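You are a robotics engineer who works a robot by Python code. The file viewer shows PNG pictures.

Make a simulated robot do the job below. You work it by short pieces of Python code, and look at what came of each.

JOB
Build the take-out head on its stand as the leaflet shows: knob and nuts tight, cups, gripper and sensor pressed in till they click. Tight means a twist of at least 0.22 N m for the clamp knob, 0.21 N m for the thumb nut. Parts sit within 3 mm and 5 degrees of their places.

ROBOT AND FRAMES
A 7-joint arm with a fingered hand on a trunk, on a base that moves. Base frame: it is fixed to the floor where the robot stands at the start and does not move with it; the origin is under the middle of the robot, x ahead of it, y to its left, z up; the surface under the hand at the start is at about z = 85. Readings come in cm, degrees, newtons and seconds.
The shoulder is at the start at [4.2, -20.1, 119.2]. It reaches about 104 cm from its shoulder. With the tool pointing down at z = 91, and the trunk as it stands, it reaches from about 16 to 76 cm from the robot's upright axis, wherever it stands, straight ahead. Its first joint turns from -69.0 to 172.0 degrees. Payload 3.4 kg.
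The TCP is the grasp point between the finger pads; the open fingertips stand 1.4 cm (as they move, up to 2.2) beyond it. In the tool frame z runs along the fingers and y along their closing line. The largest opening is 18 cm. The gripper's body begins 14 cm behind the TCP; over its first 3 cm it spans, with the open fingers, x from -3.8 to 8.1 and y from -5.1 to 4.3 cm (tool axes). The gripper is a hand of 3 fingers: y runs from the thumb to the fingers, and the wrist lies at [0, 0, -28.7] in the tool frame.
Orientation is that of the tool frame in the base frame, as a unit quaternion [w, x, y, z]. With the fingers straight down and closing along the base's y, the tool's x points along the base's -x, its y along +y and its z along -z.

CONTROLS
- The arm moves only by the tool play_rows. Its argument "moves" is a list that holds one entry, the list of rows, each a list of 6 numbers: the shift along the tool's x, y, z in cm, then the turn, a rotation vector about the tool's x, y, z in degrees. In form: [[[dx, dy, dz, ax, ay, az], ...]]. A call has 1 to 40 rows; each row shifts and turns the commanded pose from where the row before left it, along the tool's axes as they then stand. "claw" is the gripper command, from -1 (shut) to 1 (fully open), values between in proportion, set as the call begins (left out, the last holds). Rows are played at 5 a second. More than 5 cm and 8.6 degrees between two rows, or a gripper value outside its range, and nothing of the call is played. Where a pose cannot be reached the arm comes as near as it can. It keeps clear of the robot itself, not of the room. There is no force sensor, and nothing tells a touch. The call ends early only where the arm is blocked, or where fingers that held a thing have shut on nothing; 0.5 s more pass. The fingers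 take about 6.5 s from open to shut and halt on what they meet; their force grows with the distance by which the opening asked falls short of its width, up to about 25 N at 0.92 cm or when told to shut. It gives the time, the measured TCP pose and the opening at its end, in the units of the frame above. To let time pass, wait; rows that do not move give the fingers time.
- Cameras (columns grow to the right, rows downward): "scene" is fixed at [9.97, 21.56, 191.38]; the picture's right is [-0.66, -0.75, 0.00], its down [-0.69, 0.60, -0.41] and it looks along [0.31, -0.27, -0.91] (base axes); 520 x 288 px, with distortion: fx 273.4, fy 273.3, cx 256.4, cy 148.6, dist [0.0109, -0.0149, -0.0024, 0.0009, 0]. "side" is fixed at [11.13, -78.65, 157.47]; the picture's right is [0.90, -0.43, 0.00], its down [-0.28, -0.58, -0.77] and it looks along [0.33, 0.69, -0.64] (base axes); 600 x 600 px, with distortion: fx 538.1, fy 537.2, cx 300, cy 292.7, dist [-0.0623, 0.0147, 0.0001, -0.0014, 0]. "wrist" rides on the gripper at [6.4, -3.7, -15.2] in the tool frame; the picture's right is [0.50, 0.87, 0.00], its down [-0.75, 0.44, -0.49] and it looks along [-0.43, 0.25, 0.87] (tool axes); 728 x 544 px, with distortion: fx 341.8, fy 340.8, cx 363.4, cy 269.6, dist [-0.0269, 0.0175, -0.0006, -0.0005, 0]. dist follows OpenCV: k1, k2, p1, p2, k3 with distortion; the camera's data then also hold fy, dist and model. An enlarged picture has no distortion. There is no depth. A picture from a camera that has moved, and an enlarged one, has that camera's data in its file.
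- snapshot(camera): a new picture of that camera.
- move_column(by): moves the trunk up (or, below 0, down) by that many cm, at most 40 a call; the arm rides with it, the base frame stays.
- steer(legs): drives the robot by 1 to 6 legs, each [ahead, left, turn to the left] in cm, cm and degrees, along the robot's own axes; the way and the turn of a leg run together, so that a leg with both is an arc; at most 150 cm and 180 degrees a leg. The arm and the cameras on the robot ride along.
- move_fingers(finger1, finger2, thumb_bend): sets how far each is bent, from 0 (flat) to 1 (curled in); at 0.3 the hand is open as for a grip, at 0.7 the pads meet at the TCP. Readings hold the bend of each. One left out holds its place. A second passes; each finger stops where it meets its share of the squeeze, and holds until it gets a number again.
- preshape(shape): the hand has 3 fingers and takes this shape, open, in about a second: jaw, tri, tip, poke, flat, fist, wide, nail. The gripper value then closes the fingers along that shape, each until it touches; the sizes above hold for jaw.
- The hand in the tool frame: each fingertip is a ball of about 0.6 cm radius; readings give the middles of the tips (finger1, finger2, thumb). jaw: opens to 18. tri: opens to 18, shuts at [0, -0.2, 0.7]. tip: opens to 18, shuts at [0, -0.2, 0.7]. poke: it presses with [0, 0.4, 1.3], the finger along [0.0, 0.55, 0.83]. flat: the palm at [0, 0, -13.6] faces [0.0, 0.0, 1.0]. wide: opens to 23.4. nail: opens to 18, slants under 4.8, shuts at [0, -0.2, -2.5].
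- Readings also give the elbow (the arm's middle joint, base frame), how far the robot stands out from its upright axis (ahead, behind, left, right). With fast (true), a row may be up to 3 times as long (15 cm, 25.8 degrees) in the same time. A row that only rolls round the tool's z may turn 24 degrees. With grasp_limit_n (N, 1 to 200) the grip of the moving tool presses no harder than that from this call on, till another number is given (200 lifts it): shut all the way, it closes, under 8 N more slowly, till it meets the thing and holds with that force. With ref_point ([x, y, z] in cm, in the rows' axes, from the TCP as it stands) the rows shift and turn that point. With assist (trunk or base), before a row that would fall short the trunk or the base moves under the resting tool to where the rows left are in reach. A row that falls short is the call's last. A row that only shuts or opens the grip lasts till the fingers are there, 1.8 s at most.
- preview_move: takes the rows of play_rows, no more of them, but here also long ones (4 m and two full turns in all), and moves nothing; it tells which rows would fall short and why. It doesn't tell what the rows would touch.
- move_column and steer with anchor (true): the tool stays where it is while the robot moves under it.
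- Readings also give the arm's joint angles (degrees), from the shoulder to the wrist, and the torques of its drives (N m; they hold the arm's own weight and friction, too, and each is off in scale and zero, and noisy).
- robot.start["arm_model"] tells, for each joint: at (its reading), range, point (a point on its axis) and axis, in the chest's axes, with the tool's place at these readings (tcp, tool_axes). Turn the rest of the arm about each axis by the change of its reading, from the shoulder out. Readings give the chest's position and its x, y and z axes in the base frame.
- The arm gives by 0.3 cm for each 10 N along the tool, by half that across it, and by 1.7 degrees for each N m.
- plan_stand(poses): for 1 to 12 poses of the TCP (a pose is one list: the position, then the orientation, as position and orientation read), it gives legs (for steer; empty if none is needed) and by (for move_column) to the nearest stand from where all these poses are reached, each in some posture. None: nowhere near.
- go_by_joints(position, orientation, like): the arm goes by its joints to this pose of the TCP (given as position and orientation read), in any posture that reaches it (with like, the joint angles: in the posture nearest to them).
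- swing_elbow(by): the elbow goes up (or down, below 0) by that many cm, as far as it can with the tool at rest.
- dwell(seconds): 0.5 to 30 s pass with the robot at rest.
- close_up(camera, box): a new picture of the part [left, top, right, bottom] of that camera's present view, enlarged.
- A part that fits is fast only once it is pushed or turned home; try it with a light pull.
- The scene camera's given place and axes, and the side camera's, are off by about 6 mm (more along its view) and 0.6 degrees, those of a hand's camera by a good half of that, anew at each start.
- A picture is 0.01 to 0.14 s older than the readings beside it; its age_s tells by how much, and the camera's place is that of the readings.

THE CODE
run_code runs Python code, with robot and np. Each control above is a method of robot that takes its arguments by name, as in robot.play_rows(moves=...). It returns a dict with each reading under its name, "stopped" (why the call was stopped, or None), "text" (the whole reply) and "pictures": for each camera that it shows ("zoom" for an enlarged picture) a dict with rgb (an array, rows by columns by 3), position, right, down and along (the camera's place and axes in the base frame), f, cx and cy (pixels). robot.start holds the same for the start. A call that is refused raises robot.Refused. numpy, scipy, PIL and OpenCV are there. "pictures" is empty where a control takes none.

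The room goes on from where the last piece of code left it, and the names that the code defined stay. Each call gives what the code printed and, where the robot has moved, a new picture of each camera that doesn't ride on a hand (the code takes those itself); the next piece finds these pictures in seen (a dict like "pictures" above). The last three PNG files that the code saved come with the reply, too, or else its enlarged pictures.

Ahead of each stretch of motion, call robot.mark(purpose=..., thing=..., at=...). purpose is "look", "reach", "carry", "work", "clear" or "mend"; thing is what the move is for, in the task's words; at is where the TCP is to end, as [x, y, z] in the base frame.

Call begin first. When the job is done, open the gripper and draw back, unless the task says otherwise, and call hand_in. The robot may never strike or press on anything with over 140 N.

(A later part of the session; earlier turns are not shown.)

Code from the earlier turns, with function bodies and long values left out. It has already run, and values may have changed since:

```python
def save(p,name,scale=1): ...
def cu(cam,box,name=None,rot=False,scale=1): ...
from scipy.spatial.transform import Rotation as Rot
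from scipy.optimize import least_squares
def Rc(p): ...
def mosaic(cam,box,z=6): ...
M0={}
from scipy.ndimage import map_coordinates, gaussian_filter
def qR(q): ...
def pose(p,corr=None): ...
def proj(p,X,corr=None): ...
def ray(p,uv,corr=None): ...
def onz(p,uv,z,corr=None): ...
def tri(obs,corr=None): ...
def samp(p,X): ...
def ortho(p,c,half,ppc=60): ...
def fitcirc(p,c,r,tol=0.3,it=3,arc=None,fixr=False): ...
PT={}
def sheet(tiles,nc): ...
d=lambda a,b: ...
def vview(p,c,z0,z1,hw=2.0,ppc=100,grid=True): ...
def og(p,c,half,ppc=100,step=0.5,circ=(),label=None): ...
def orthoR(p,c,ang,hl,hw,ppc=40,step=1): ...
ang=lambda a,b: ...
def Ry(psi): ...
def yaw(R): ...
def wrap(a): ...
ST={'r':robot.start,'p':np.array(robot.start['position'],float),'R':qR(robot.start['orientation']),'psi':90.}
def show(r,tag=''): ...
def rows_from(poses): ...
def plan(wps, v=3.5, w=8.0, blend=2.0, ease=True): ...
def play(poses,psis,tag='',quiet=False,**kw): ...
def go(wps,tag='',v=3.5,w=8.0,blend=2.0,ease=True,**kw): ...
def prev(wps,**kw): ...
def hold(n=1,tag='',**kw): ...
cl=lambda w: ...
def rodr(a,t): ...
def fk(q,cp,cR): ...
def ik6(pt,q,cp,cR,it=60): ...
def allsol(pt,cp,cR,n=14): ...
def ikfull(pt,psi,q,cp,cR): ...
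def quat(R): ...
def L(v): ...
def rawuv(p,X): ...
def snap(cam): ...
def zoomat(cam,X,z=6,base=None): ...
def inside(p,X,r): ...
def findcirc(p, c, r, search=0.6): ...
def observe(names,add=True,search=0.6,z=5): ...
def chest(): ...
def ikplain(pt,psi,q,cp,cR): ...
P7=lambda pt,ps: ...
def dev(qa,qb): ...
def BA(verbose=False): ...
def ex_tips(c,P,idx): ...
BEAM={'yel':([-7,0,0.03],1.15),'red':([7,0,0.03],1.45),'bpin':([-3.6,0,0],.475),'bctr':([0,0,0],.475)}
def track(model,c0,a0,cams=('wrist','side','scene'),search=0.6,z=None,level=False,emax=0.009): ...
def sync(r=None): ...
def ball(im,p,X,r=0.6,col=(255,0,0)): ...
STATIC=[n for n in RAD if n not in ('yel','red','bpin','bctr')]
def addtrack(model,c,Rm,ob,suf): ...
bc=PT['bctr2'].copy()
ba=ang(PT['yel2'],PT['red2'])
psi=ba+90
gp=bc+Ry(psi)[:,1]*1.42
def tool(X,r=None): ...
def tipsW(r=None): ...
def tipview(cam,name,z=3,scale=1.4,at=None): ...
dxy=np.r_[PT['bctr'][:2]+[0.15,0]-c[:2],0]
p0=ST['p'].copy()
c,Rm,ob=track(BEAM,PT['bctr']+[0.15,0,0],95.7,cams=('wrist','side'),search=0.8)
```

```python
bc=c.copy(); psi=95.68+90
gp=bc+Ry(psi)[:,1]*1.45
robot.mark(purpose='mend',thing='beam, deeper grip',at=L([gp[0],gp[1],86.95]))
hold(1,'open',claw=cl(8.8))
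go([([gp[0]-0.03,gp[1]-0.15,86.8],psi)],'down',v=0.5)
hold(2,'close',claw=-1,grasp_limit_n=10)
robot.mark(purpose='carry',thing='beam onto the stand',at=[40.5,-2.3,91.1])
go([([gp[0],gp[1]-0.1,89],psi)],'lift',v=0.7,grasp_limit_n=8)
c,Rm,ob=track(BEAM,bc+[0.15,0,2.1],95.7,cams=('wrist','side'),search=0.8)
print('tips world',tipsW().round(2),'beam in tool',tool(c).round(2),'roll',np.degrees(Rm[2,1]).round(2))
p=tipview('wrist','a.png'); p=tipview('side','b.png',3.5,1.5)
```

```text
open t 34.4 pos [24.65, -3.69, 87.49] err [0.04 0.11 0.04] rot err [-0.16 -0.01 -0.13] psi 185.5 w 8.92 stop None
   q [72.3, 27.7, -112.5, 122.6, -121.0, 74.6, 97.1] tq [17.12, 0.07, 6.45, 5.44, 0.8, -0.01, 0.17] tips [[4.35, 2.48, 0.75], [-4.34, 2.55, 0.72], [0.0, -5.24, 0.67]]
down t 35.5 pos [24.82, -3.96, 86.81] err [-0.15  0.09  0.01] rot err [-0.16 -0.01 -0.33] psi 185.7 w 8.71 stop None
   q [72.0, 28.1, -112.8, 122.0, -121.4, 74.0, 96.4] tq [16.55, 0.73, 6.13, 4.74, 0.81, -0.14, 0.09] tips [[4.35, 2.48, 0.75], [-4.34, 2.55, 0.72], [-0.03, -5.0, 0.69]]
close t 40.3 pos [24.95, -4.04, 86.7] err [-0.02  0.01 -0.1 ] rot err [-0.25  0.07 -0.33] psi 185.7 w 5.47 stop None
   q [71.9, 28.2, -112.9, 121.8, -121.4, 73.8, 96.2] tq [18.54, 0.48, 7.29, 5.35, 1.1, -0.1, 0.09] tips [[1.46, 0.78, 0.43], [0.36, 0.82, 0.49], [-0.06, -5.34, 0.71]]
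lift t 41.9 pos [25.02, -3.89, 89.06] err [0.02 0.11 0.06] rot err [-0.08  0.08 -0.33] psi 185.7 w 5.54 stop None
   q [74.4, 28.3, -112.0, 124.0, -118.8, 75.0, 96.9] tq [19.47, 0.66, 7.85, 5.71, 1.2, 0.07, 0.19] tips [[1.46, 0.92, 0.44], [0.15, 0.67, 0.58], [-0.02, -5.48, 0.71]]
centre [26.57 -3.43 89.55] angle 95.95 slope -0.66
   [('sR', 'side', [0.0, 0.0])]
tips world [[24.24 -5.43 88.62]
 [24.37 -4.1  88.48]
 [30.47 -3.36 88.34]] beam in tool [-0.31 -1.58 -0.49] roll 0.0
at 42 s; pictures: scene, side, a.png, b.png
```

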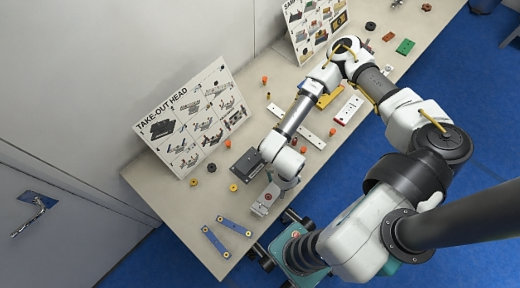

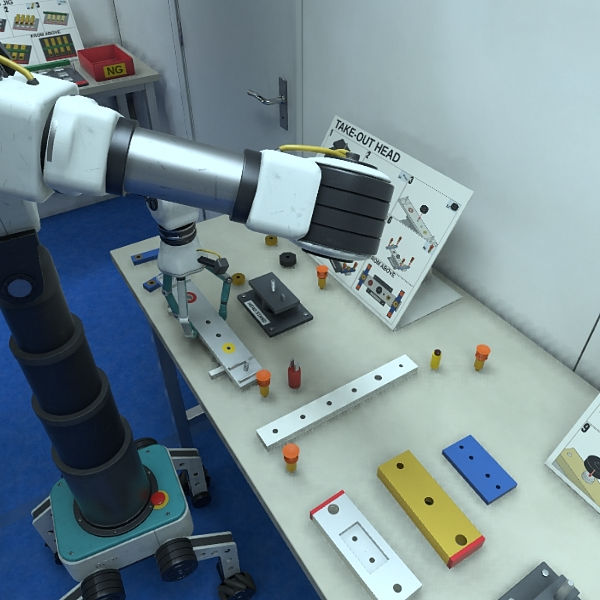

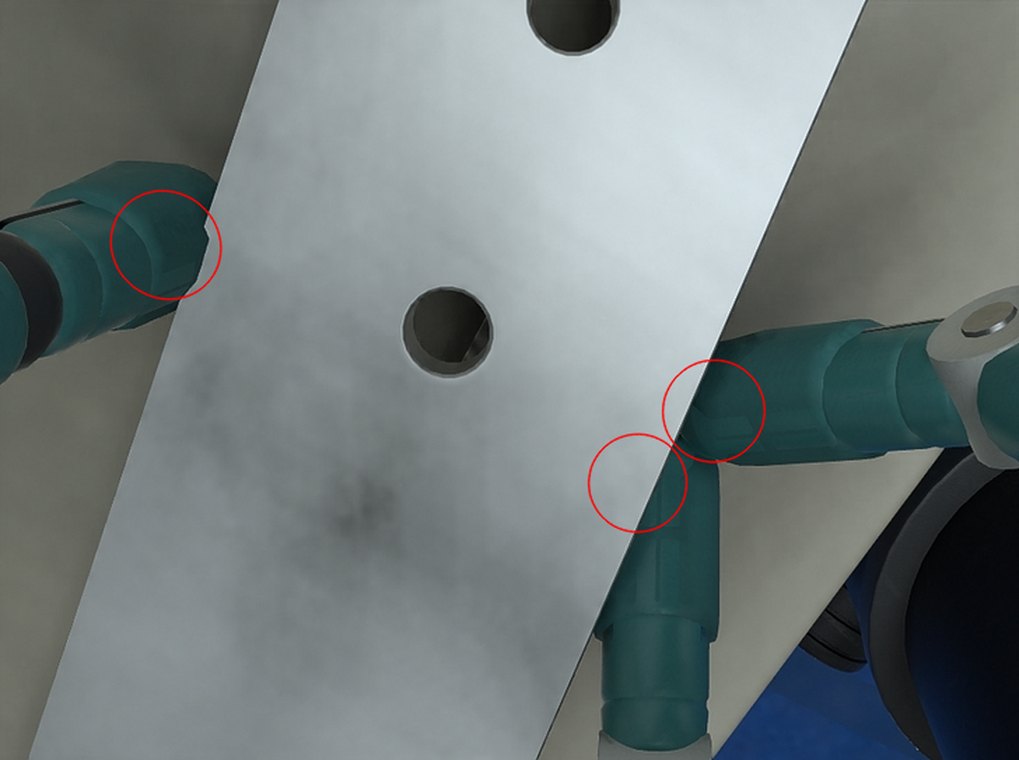

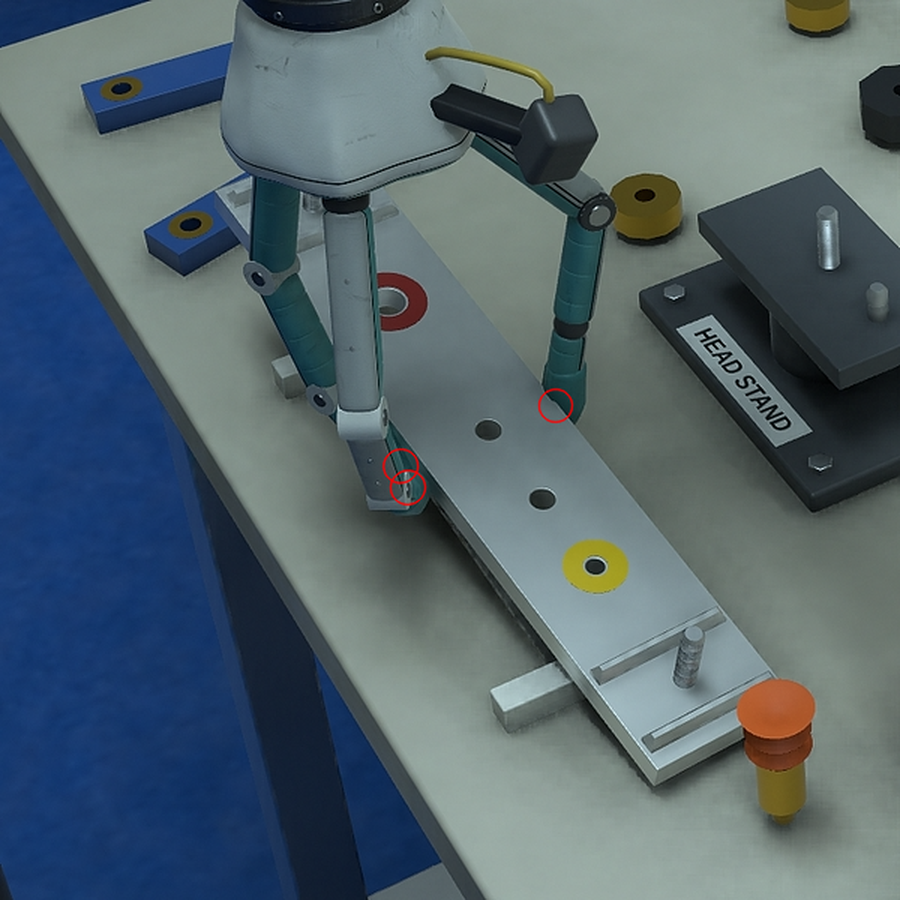

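```python
sp=p
pts={'bctr':(488,429),'bpin':(542,499),'yel':(595,566),'red':(391,301),'sR':(694,635)}
cor=[([-15,2.8,0],(655,768)),([15,2.8,0],(215,189))]
def res(x):
    Rm=Rot.from_euler('ZYX',x[3:],degrees=True).as_matrix()
    return np.concatenate([proj(sp,x[:3]+Rm@BEAM[n][0])-np.array(uv)/1.5 for n,uv in pts.items()]+[proj(sp,x[:3]+Rm@l)-np.array(uv)/1.5 for l,uv in cor])
s=least_squares(res,np.r_[27,-4,89,100,0,0]); print(s.x.round(2),s.fun.round(1))
save(mosaic('scene',[220,130,320,225]),'a.png',1.7)
```

```text
[ 27.84  -3.64  88.39 102.66 -13.4    4.83] [ 0.5  0.7  0.2  0.  -0.2 -0.2 -1.3  0.3 -0.6 -0.6  0.6  0.4  0.8 -0.6]
at 42 s; pictures: a.png
```

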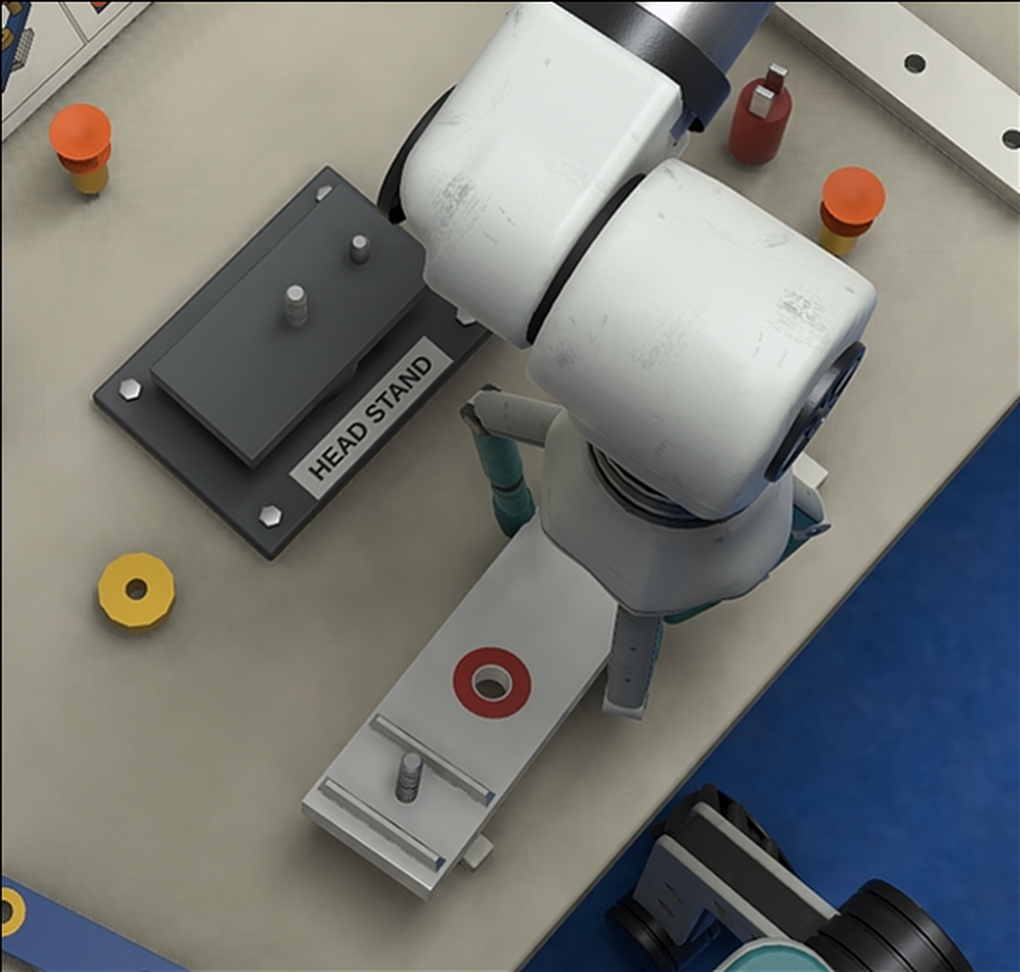

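```python
robot.mark(purpose='mend',thing='beam back onto its rest',at=L([gp[0],gp[1],87.0]))
go([([gp[0]-0.2,gp[1]-0.1,87.0],psi)],'lower',v=0.6)
hold(1,'open',claw=cl(10.6))
c,Rm,ob=track(BEAM,[27.5,-3.8,87.11],102.5,cams=('wrist','side'),search=0.9)
print('tips world',tipsW().round(2),'beam in tool',tool(c).round(2),'roll',np.degrees(Rm[2,1]).round(2))
save(snap('wrist'),'a.png'); p=tipview('side','b.png',3.5,1.5)
```

```text
lower t 43.4 pos [24.71, -4.04, 87.15] err [-0.09 -0.04  0.15] rot err [-0.25  0.07 -0.33] psi 185.7 w 5.54 stop None
   q [72.5, 28.1, -112.9, 122.2, -120.9, 74.0, 96.5] tq [18.21, 0.77, 7.4, 5.44, 1.02, -0.11, 0.09] tips [[1.5, 0.81, 0.35], [0.19, 0.69, 0.7], [-0.02, -5.48, 0.71]]
open t 46.2 pos [24.81, -4.05, 87.05] err [ 0.01 -0.05  0.05] rot err [-0.16 -0.01 -0.33] psi 185.7 w 10.58 stop None
   q [72.3, 28.1, -113.0, 122.3, -121.3, 74.0, 96.7] tq [17.47, 0.31, 6.54, 5.4, 0.9, -0.04, 0.1] tips [[5.12, 3.0, 0.8], [-5.17, 3.05, 0.71], [0.04, -6.03, 0.74]]
centre [27.33 -4.43 87.09] angle 102.23 slope 0.04
   [('yel', 'wrist', [-0.04, 0.02]), ('red', 'wrist', [-0.04, 0.06]), ('bpin', 'wrist', [-0.04, 0.03]), ('bctr', 'wrist', [-0.03, 0.05]), ('sL', 'wrist', [-0.05, 0.11]), ('yel', 'side', [0.01, 0.01]), ('red', 'side', [0.0, -0.01]), ('bpin', 'side', [0.01, -0.02]), ('bctr', 'side', [0.01, -0.02]), ('sR', 'side', [0.0, 0.0])]
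tips world [[22.3  -9.43 86.26]
 [21.29  0.81 86.33]
 [30.82 -3.53 86.31]] beam in tool [ 0.62 -2.47 -0.04] roll 0.06
at 46 s; pictures: scene, side, a.png, b.png
```

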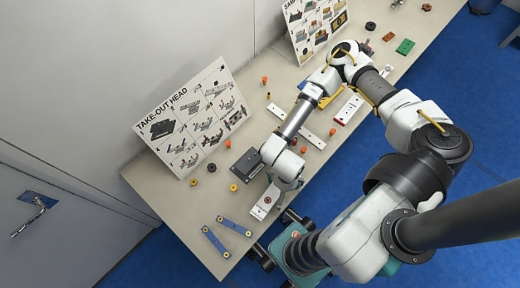

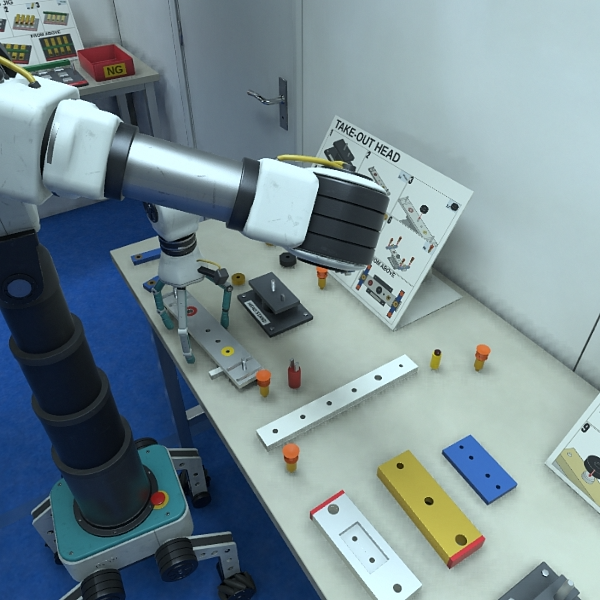

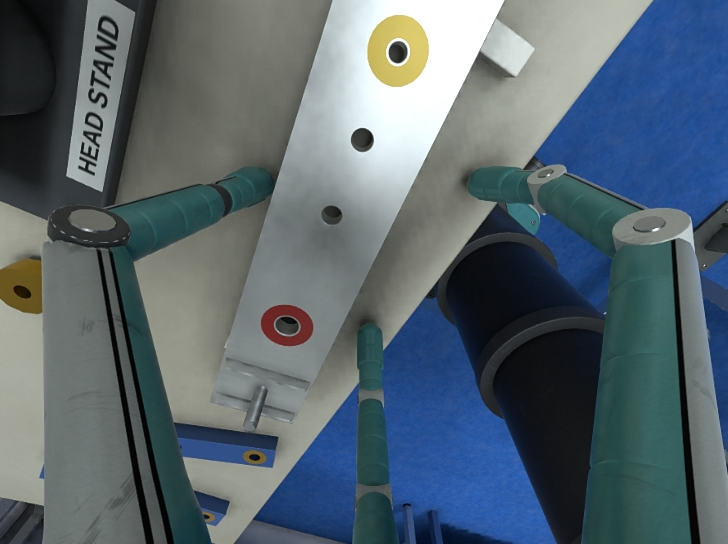

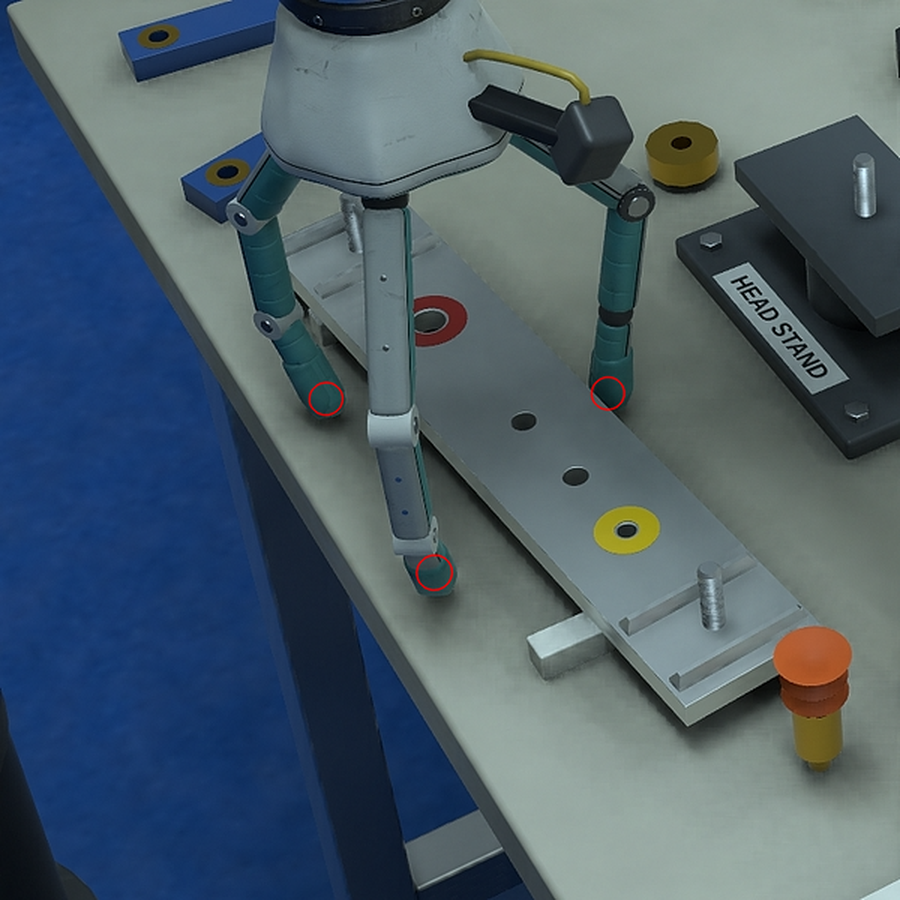

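```python
bc=c.copy(); ba=102.23; psi=ba+90.3
gp=bc+Ry(psi)[:,1]*1.25
robot.mark(purpose='mend',thing='beam, grip at mid height',at=L([gp[0],gp[1],87.15]))
go([([gp[0],gp[1],87.1],psi)],'square',v=0.6,w=4)
hold(2,'close',claw=-1,grasp_limit_n=9)
c,Rm,ob=track(BEAM,bc+[0.15,0,0],ba,cams=('wrist','side'),search=0.8)
print('tips world',tipsW().round(2),'beam in tool',tool(c).round(2),'roll',np.degrees(Rm[2,1]).round(2))
p=tipview('wrist','a.png'); p=tipview('side','b.png',3.5,1.5)
```

```text
square t 47.5 pos [26.15, -4.77, 87.07] err [ 0.05 -0.07 -0.03] rot err [ 0.14  0.18 -0.35] psi 192.5 w 10.57 stop None
   q [74.1, 29.3, -114.0, 121.2, -119.7, 71.7, 87.6] tq [18.5, 0.75, 6.51, 4.97, 1.03, -0.13, 0.16] tips [[5.12, 3.0, 0.8], [-5.17, 3.05, 0.71], [0.03, -5.91, 0.7]]
close t 50.3 pos [26.16, -4.79, 87.1] err [ 0.06 -0.09  0.  ] rot err [ 0.05  0.25 -0.35] psi 192.5 w 6.55 stop None
   q [74.2, 29.4, -114.0, 121.2, -119.7, 71.7, 87.6] tq [18.48, 0.22, 7.51, 4.28, 0.55, 0.01, 0.14] tips [[2.58, 1.94, 0.54], [-2.39, 1.87, 0.57], [-0.03, -4.48, 0.55]]
centre [27.38 -4.52 87.17] angle 101.82 slope 0.35
   [('yel', 'wrist', [0.01, -0.01]), ('red', 'wrist', [-0.0, -0.03]), ('bpin', 'wrist', [0.0, -0.0]), ('bctr', 'wrist', [-0.0, 0.01]), ('sL', 'wrist', [0.05, -0.06]), ('yel', 'side', [0.03, 0.07]), ('bpin', 'side', [0.0, 0.03]), ('bctr', 'side', [-0.01, 0.0]), ('sR', 'side', [-0.23, -0.58])]
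tips world [[24.81 -7.72 86.56]
 [23.83 -2.85 86.54]
 [30.53 -3.81 86.53]] beam in tool [-0.   -1.25 -0.08] roll -1.24
at 50 s; pictures: scene, side, a.png, b.png
```

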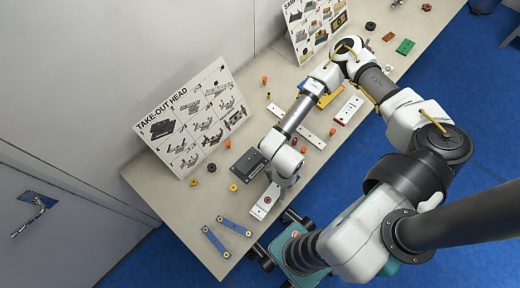

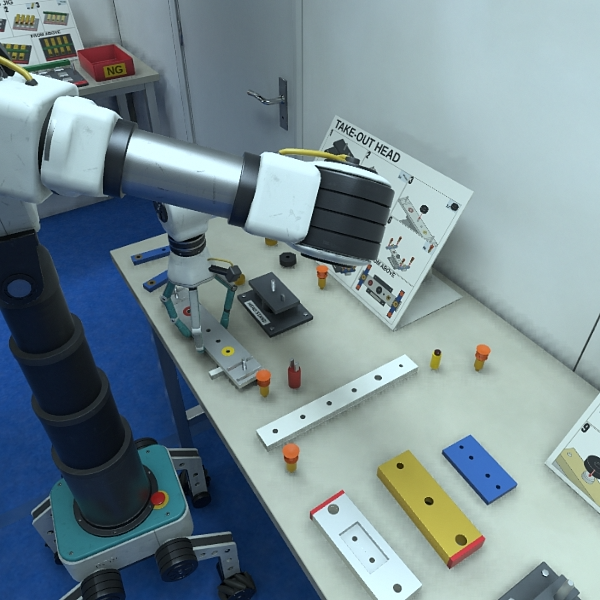

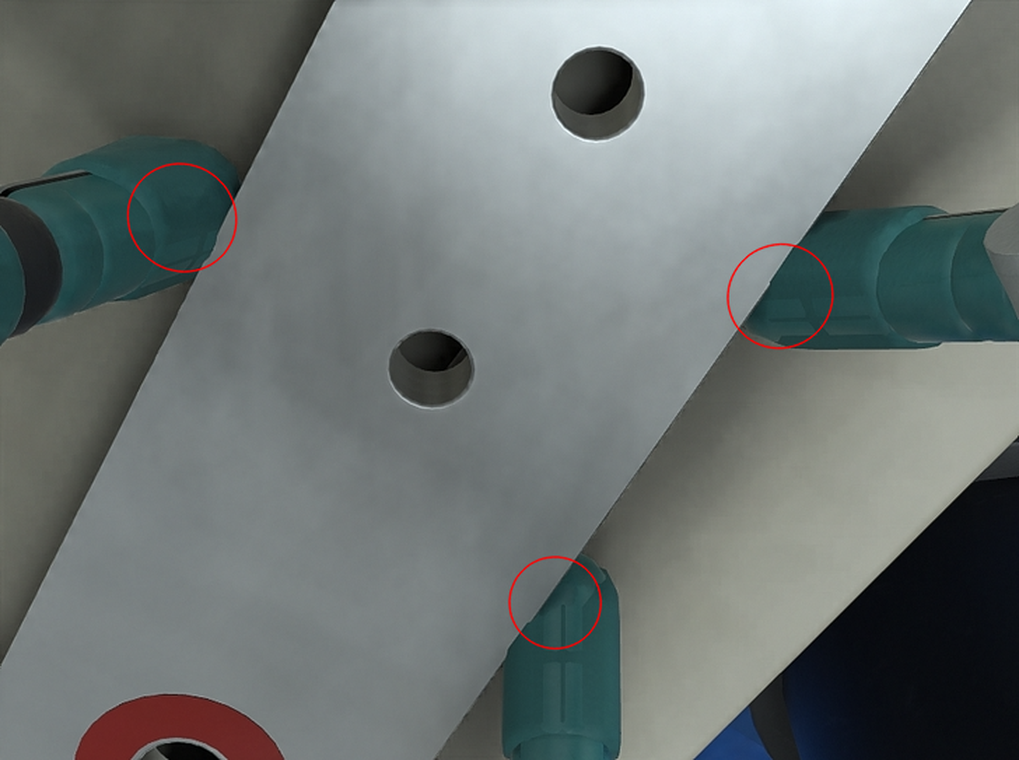

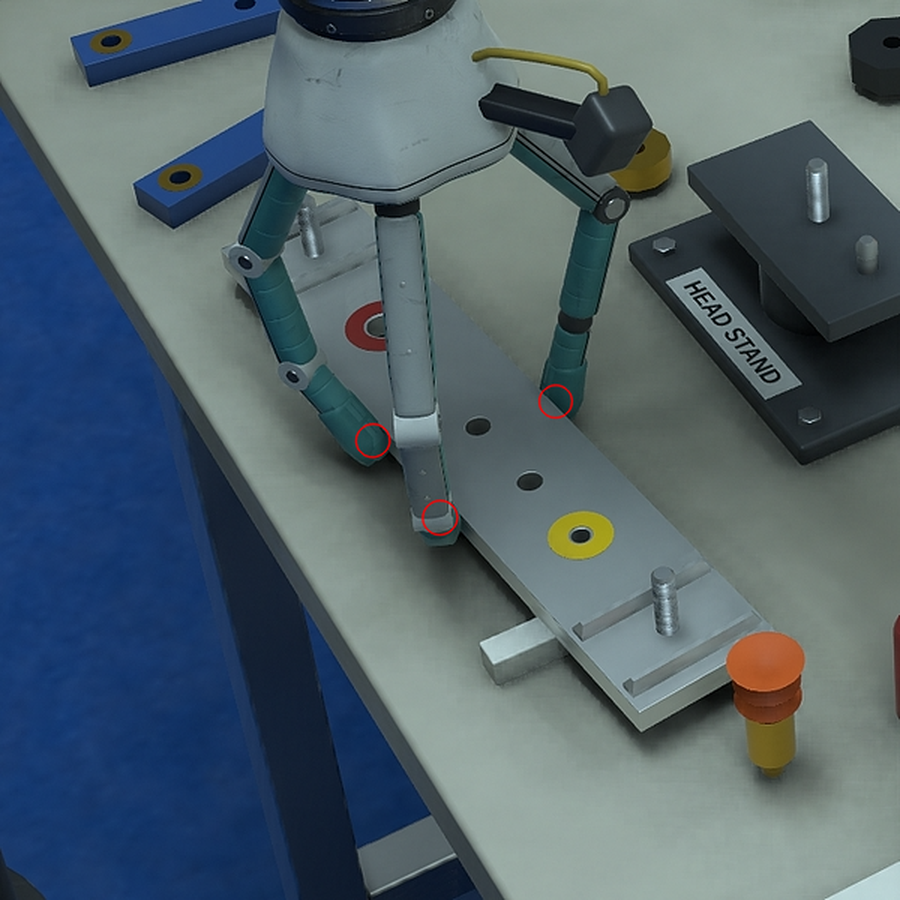

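```python
sa=ang(PT['pin'],PT['stud']); psi2=psi+(sa-101.9)
robot.mark(purpose='carry',thing='beam onto the stand',at=[40.8,-2.3,91.1])
def wuv(ob): return {n:((uv-[p['cx'],p['cy']])/p['f']*1000).round(1).tolist() for n,p,uv in ob if p['cam']=='wrist'}
print(wuv(ob))
off=tool(c)
go([([gp[0],gp[1],88.2],psi),([gp[0]+0.8,gp[1]+2.2,90],psi2)],'lift',v=0.7,w=2.5,blend=0.6,grasp_limit_n=7)
def world(l,r=None):
    r=r or ST['r']; return np.array(r['position'])+qR(r['orientation'])@np.asarray(l,float)
c,Rm,ob=track(BEAM,world(off),sa,cams=('wrist','side'),search=0.5)
print(wuv(ob))
print('tips world',tipsW().round(2),'beam in tool',tool(c).round(2),'roll',np.degrees(Rm[2,1]).round(2))
p=tipview('wrist','a.png'); p=tipview('side','b.png',3.5,1.5)
```

```text
{'yel': [203.3, -508.5], 'red': [-223.8, 195.4], 'bpin': [68.4, -286.7], 'bctr': [-49.0, -93.4], 'sL': [-366.9, 479.9]}
lift t 52.3 pos [26.98, -2.39, 90.07] err [0.08 0.11 0.07] rot err [-0.09  0.08  0.01] psi 186.9 w 6.66 stop None
   q [76.1, 26.7, -110.5, 121.3, -115.4, 74.9, 93.5] tq [18.89, -0.34, 8.32, 5.04, 1.12, 0.09, 0.11] tips [[2.73, 1.63, 0.65], [-2.43, 1.55, 0.69], [-0.02, -4.84, 0.72]]
centre [28.53 -2.33 89.99] angle 96.66 slope -0.21
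   [('yel', 'wrist', [-0.03, 0.01]), ('red', 'wrist', [-0.01, 0.02]), ('bpin', 'wrist', [-0.02, 0.01]), ('bctr', 'wrist', [-0.02, 0.02]), ('sL', 'wrist', [-0.01, 0.05]), ('yel', 'side', [0.01, 0.01]), ('bpin', 'side', [0.0, -0.02]), ('bctr', 'side', [-0.0, -0.02]), ('sR', 'side', [-0.0, 0.0]), ('sL', 'side', [-0.0, -0.0])]
{'yel': [187.0, -519.7], 'red': [-235.6, 185.6], 'bpin': [53.5, -297.4], 'bctr': [-62.8, -103.6], 'sL': [-379.7, 468.9]}
tips world [[25.69 -5.3  89.43]
 [25.15 -0.16 89.38]
 [31.78 -1.79 89.34]] beam in tool [ 0.12 -1.54  0.07] roll 0.49
at 52 s; pictures: scene, side, a.png, b.png
```

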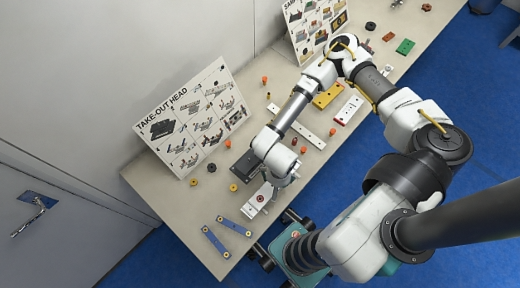

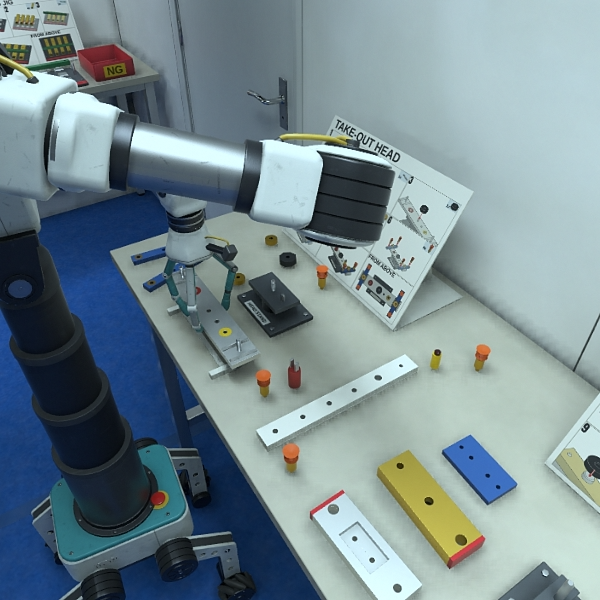

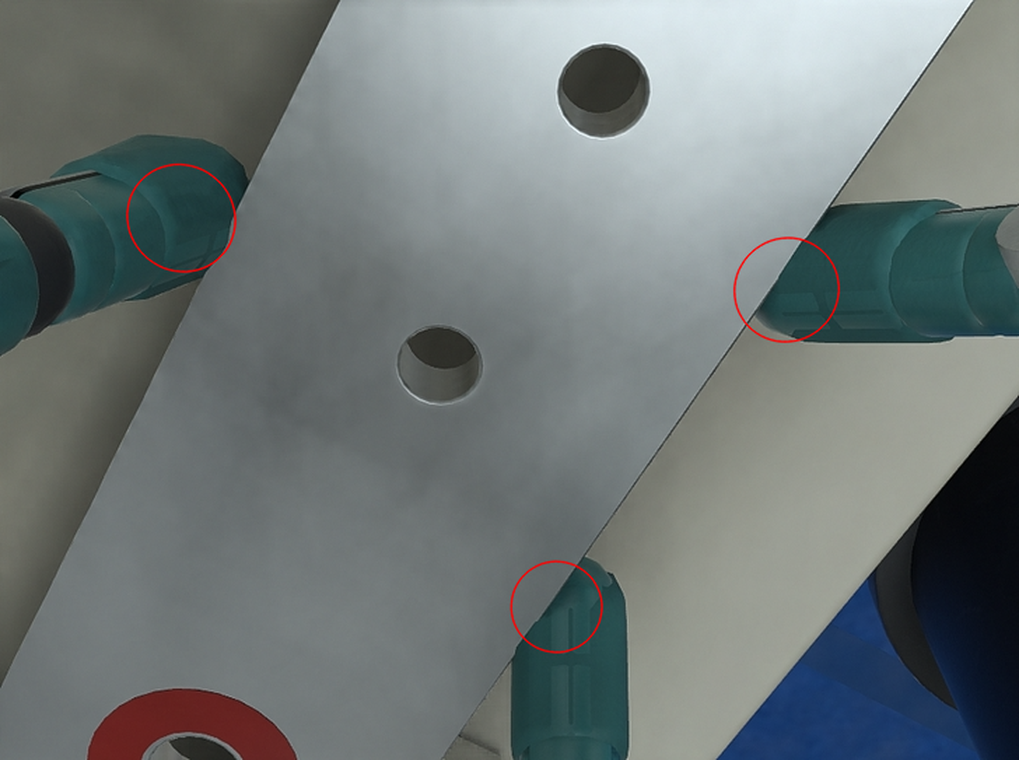

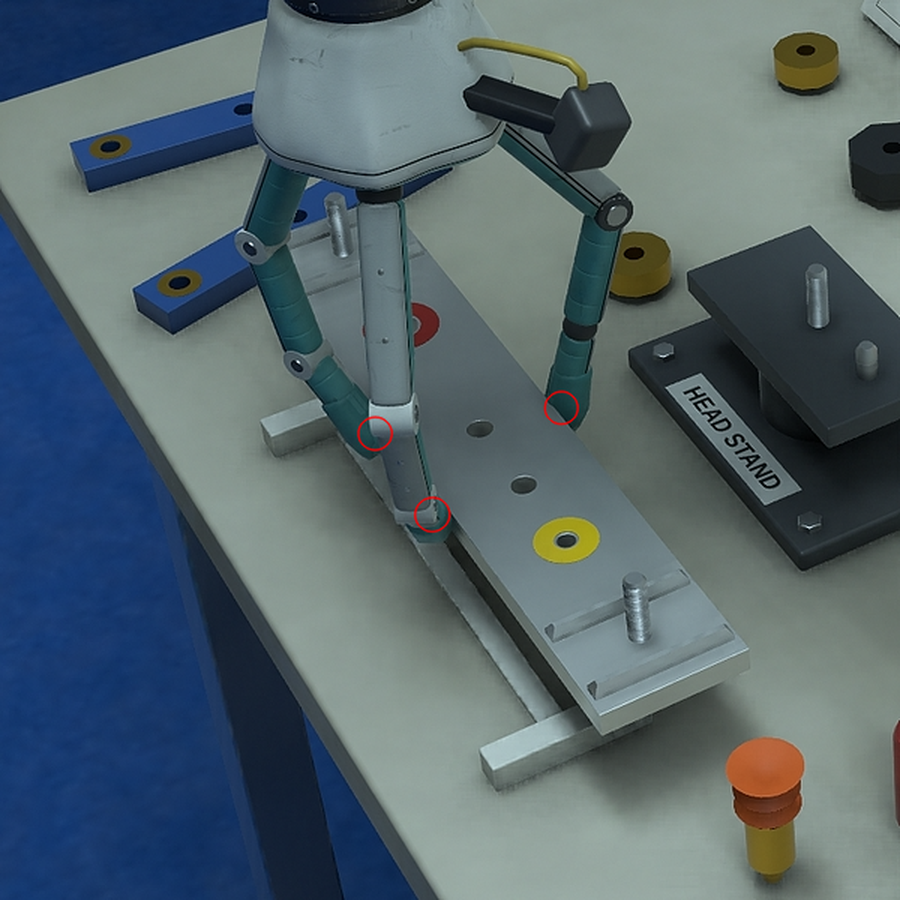

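```python
psi2=ST['psi']+(sa-96.66); offc=c-ST['p']
tg=np.r_[PT['stud'][:2],93.9]-offc
go([([31,tg[1],94.9],psi2),([tg[0],tg[1],94.9],psi2),(tg,psi2)],'carry',v=1.0,blend=1.5)
c,Rm,ob=track(BEAM,np.r_[PT['stud'][:2],93.9],sa,search=0.5); print('to stud',(PT['stud']-c).round(2),'to pin',(PT['pin']-c-Rm@[-3.6,0,0]).round(2))
print(wuv(ob))
print('tips world',tipsW().round(2),'beam in tool',tool(c).round(2),'roll',np.degrees(Rm[2,1]).round(2))
p=tipview('wrist','a.png'); p=tipview('side','b.png',3.5,1.5)
```

```text
carry t 56.4 pos [40.48, -2.3, 93.89] err [ 0.01 -0.01 -0.02] rot err [-0.09  0.08 -0.15] psi 186.5 w 6.66 stop None
   q [82.2, 28.4, -105.7, 104.3, -102.2, 73.3, 72.3] tq [23.77, -0.15, 9.74, 2.98, 1.04, -0.17, 0.15] tips [[2.73, 1.63, 0.65], [-2.43, 1.55, 0.69], [-0.02, -4.84, 0.72]]
centre [42.1  -2.13 93.83] angle 96.13 slope -0.19
   [('yel', 'wrist', [-0.03, -0.03]), ('red', 'wrist', [-0.07, 0.06]), ('bpin', 'wrist', [-0.04, -0.02]), ('bctr', 'wrist', [-0.05, 0.0]), ('sL', 'wrist', [-0.11, 0.15]), ('yel', 'side', [0.02, 0.01]), ('red', 'side', [0.02, -0.01]), ('bpin', 'side', [0.01, -0.01]), ('bctr', 'side', [0.01, -0.01]), ('sR', 'side', [-0.0, -0.0]), ('sL', 'side', [0.0, 0.0]), ('red', 'scene', [0.02, 0.03]), ('bpin', 'scene', [-0.46, 0.37]), ('bctr', 'scene', [-0.1, -0.4]), ('sR', 'scene', [0.01, 0.02]), ('sL', 'scene', [-0.02, 0.03])]
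to stud [-0.01  0.02 -1.29] to pin [-0.    0.01 -2.5 ]
{'yel': [186.9, -519.7], 'red': [-235.6, 185.6], 'bpin': [53.6, -297.3], 'bctr': [-62.0, -104.1], 'sL': [-379.7, 468.8]}
tips world [[ 3.916e+01 -5.190e+00  9.325e+01]
 [ 3.867e+01 -6.000e-02  9.320e+01]
 [ 4.529e+01 -1.750e+00  9.316e+01]] beam in tool [ 0.01 -1.63  0.05] roll 0.67
at 56 s; pictures: scene, side, a.png, b.png
```

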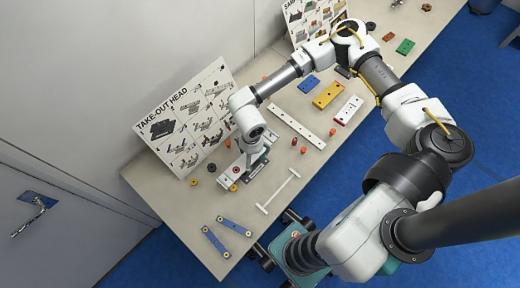

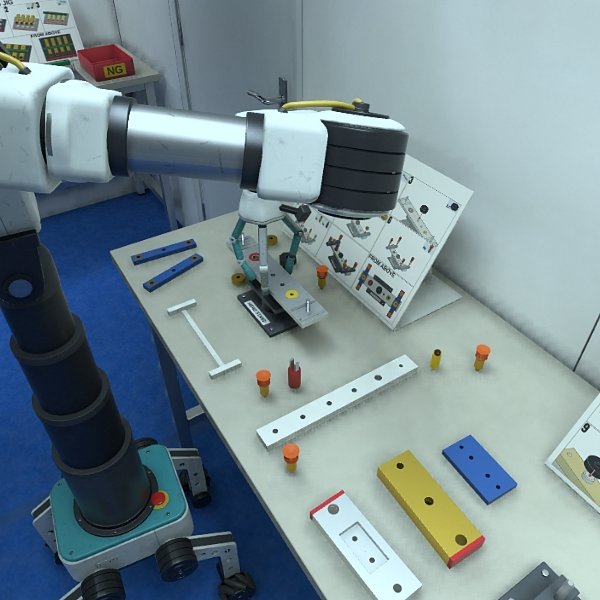

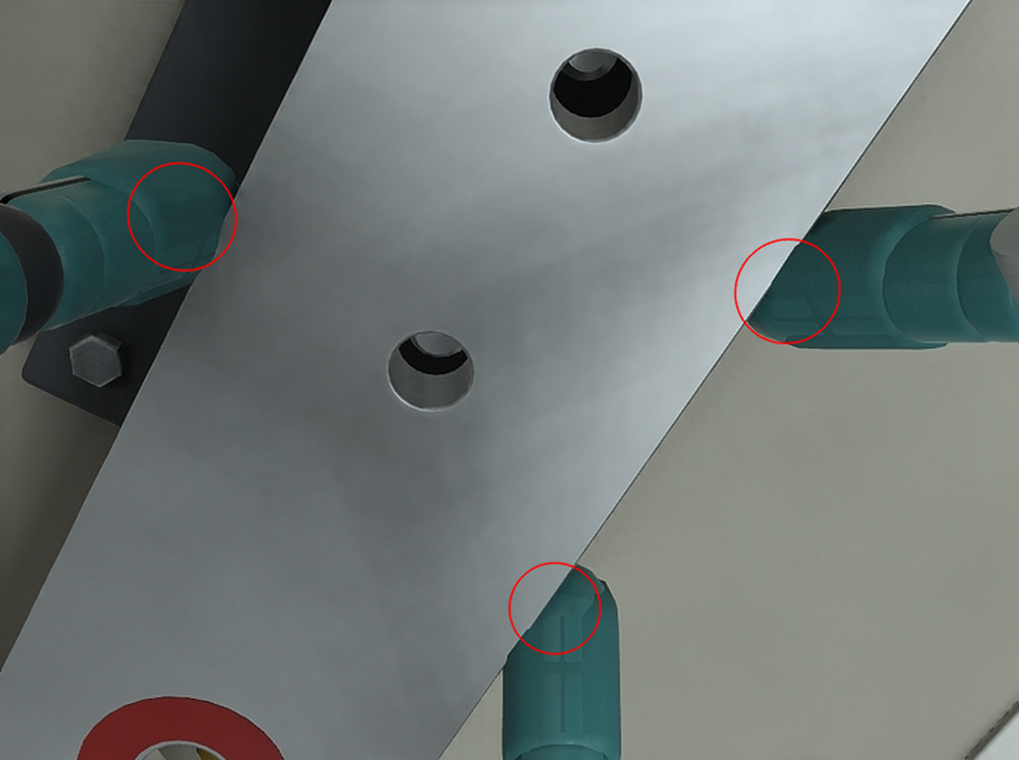

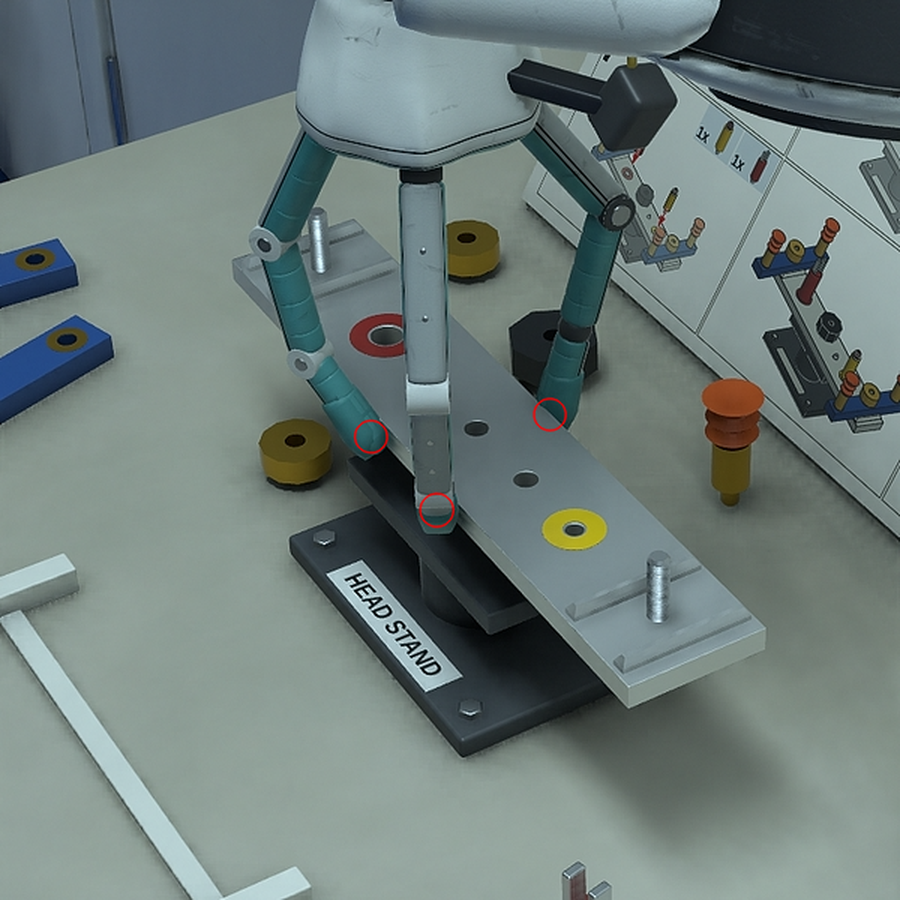

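```python
go([(ST['p']+[0,0.01,-2.8],psi2)],'seat',v=0.4)
c,Rm,ob=track(BEAM,np.r_[PT['stud'][:2],91.15],sa,search=0.7); print('to stud',(PT['stud']-c).round(2),'to pin',(PT['pin']-c-Rm@[-3.6,0,0]).round(2))
print('roll',np.degrees(Rm[2,1]).round(2))
p=tipview('wrist','a.png'); p=tipview('side','b.png',3.5,1.5)
```

```text
seat t 58.7 pos [40.55, -2.19, 91.18] err [0.08 0.09 0.07] rot err [-0.09  0.08 -0.15] psi 186.5 w 6.66 stop None
   q [79.8, 27.8, -106.6, 102.3, -104.4, 71.5, 71.9] tq [23.52, -0.76, 9.77, 3.28, 0.92, -0.24, 0.12] tips [[2.73, 1.63, 0.65], [-2.43, 1.55, 0.69], [0.06, -4.64, 0.8]]
centre [42.14 -2.11 91.16] angle 96.13 slope -0.01
   [('yel', 'wrist', [-0.07, 0.16]), ('red', 'wrist', [-0.05, 0.08]), ('bpin', 'wrist', [-0.07, 0.14]), ('bctr', 'wrist', [-0.07, 0.11]), ('sL', 'wrist', [-0.03, 0.03]), ('yel', 'side', [0.01, 0.01]), ('red', 'side', [0.01, -0.05]), ('bpin', 'side', [-0.0, -0.02]), ('red', 'scene', [0.01, -0.01]), ('bpin', 'scene', [-0.69, 0.43]), ('bctr', 'scene', [-0.04, -0.56]), ('sR', 'scene', [0.0, 0.0]), ('sL', 'scene', [0.0, 0.0])]
to stud [-0.05 -0.01  1.38] to pin [-0.04 -0.01  0.19]
roll 0.11
at 59 s; pictures: scene, side, a.png, b.png
```

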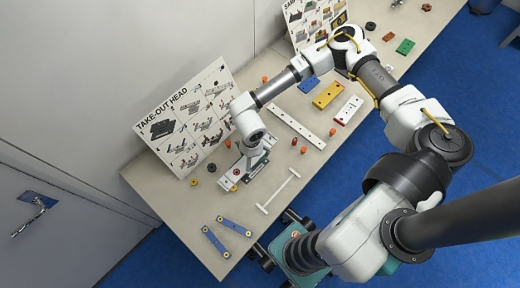

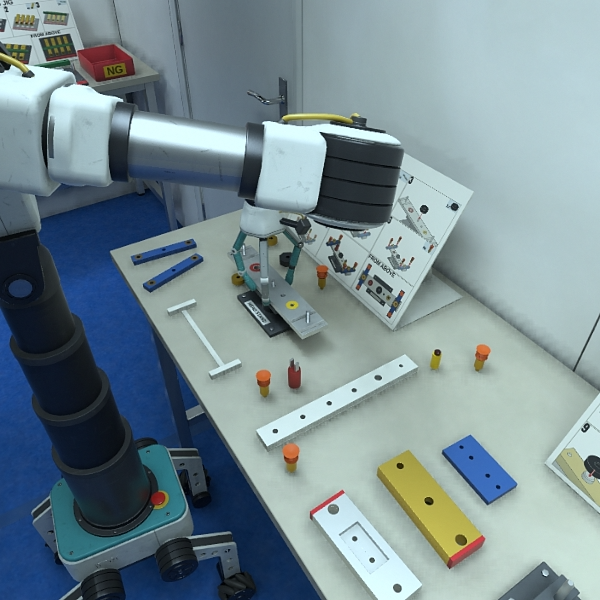

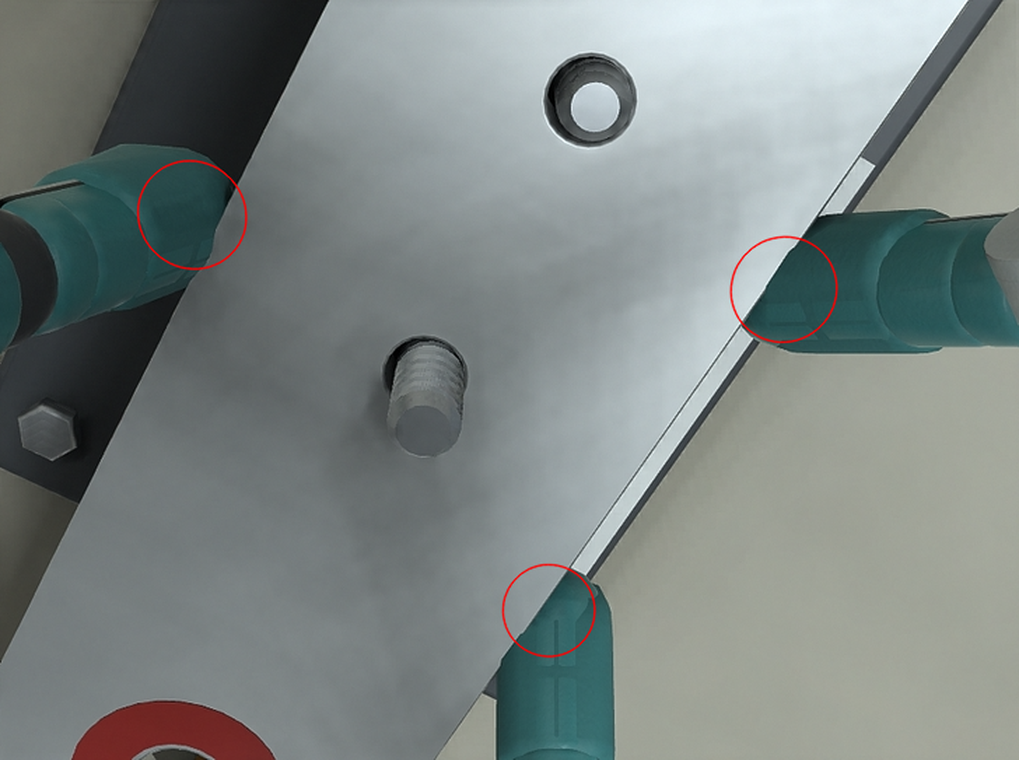

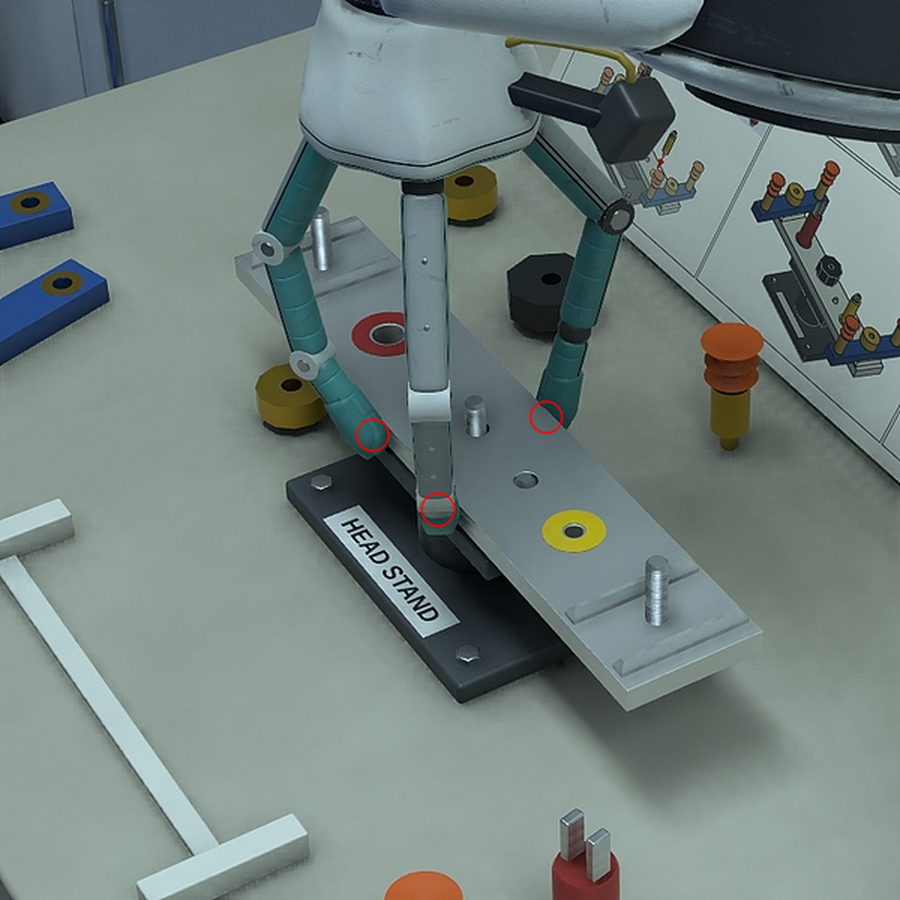

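```python
def polyang(p,c,n,Rr):
    th=np.radians(np.arange(0,360,1.)); rs=np.linspace(Rr*0.85,Rr*1.08,70)
    X=np.array(c)+np.stack([np.cos(th)[:,None]*rs,np.sin(th)[:,None]*rs,0*th[:,None]*rs],-1); I=samp(p,X).astype(float)
    G=np.linalg.norm(gaussian_filter(I,(0.7,2,0),order=(0,1,0),mode='nearest'),axis=-1); G/=G.max(1,keepdims=True)+1e-6
    sc=[]
    for a in np.arange(0,360/n,0.5):
        rr=Rr*np.cos(np.pi/n)/np.cos((th-np.radians(a)+np.pi/n)%(2*np.pi/n)-np.pi/n); sc.append(G[np.arange(360),np.searchsorted(rs,rr)].sum())
    return np.argmax(sc)*0.5
print('knob flat normal',[polyang(M0[k],PT['knob'],8,2.0) for k in M0])
print('nutB flat normal',[polyang(M0[k],PT['nutB'],12,1.5) for k in ('scene','wrist')])
save(np.hstack([og(M0[k],PT['knob'],2.5,80) for k in M0]),'c.png')
robot.mark(purpose='clear',thing='beam',at=L(ST['p']+[0,0,5]))
hold(1,'open',claw=cl(9.0))
c,Rm,ob=track({k:v for k,v in BEAM.items() if k not in('bctr','bpin')},np.r_[PT['stud'][:2],91.15],sa,search=0.3,level=True)
STATIC=[n for n in STATIC if n!='nutA']
addtrack(BEAM,c,Rm,ob,'3'); g=observe(STATIC,z=3.5); BA()
```

```text
knob flat normal [np.float64(25.5), np.float64(25.5), np.float64(22.5)]
nutB flat normal [np.float64(12.0), np.float64(20.0)]
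open t 60.3 pos [40.56, -2.2, 91.13] err [0.09 0.08 0.02] rot err [ 0.17 -0.15 -0.15] psi 186.5 w 8.99 stop None
   q [79.7, 27.8, -106.6, 102.3, -104.6, 71.4, 72.0] tq [21.46, 0.68, 8.31, 2.95, 0.93, -0.04, 0.14] tips [[4.37, 2.65, 0.78], [-4.36, 2.54, 0.63], [-0.06, -5.17, 0.7]]
centre [42.14 -2.14 90.94] angle 96.17 slope -0.00
   [('yel', 'wrist', [-0.0, -0.03]), ('red', 'wrist', [0.02, -0.02]), ('sL', 'wrist', [0.03, -0.02]), ('yel', 'side', [0.0, 0.01]), ('red', 'side', [-0.0, -0.01]), ('sR', 'side', [-0.0, 0.01]), ('sL', 'side', [0.0, 0.0]), ('red', 'scene', [0.0, -0.01]), ('sR', 'scene', [0.0, 0.01]), ('sL', 'scene', [-0.01, -0.0])]
seen {'pin': [-0.0, -0.03], 'a1f': [0.03, -0.0], 'a1n': [0.01, 0.02], 'a2f': [0.04, -0.0], 'a2n': [0.07, 0.03], 'a1c': [0.03, -0.0], 'a2c': [0.05, -0.0], 'c1': [0.02, -0.05]}
scene [-0.32 -0.01 -0.61] [-0.36  0.   -0.06] sd [0.12 0.1  0.07]
side [-0.26 -0.24 -0.39] [0.22 0.12 0.36] sd [0.11 0.06 0.07]
wrist [-0.42  0.09  0.14] [0.26 0.1  0.1 ] sd [0.02 0.03 0.05]
 view 0.0 [-0.02 -0.03  0.01] [-0.01 -0.    0.02]
 view 3.0 [ 0.04  0.01 -0.03] [ 0.01  0.02 -0.03]
 view 11.2 [-0.   -0.04  0.05] [0.01 0.01 0.  ]
 view 13.1 [-0.03 -0.    0.04] [ 0.01  0.02 -0.09]
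 view 19.1 [-0.01  0.08  0.01] [0.02 0.05 0.02]
 view 22.5 [ 0.05 -0.03 -0.09] [-0.06 -0.05 -0.02]
 view 60.3 [-0.01  0.03 -0.  ] [ 0.03 -0.01  0.08]
resid 0.29 [('a2n', 60.3, 2.2), ('a1n', 19.1, 1.4), ('stud', 'side', 1.3), ('a1n', 11.2, 0.8)]
at 60 s; pictures: scene, side, c.png
```

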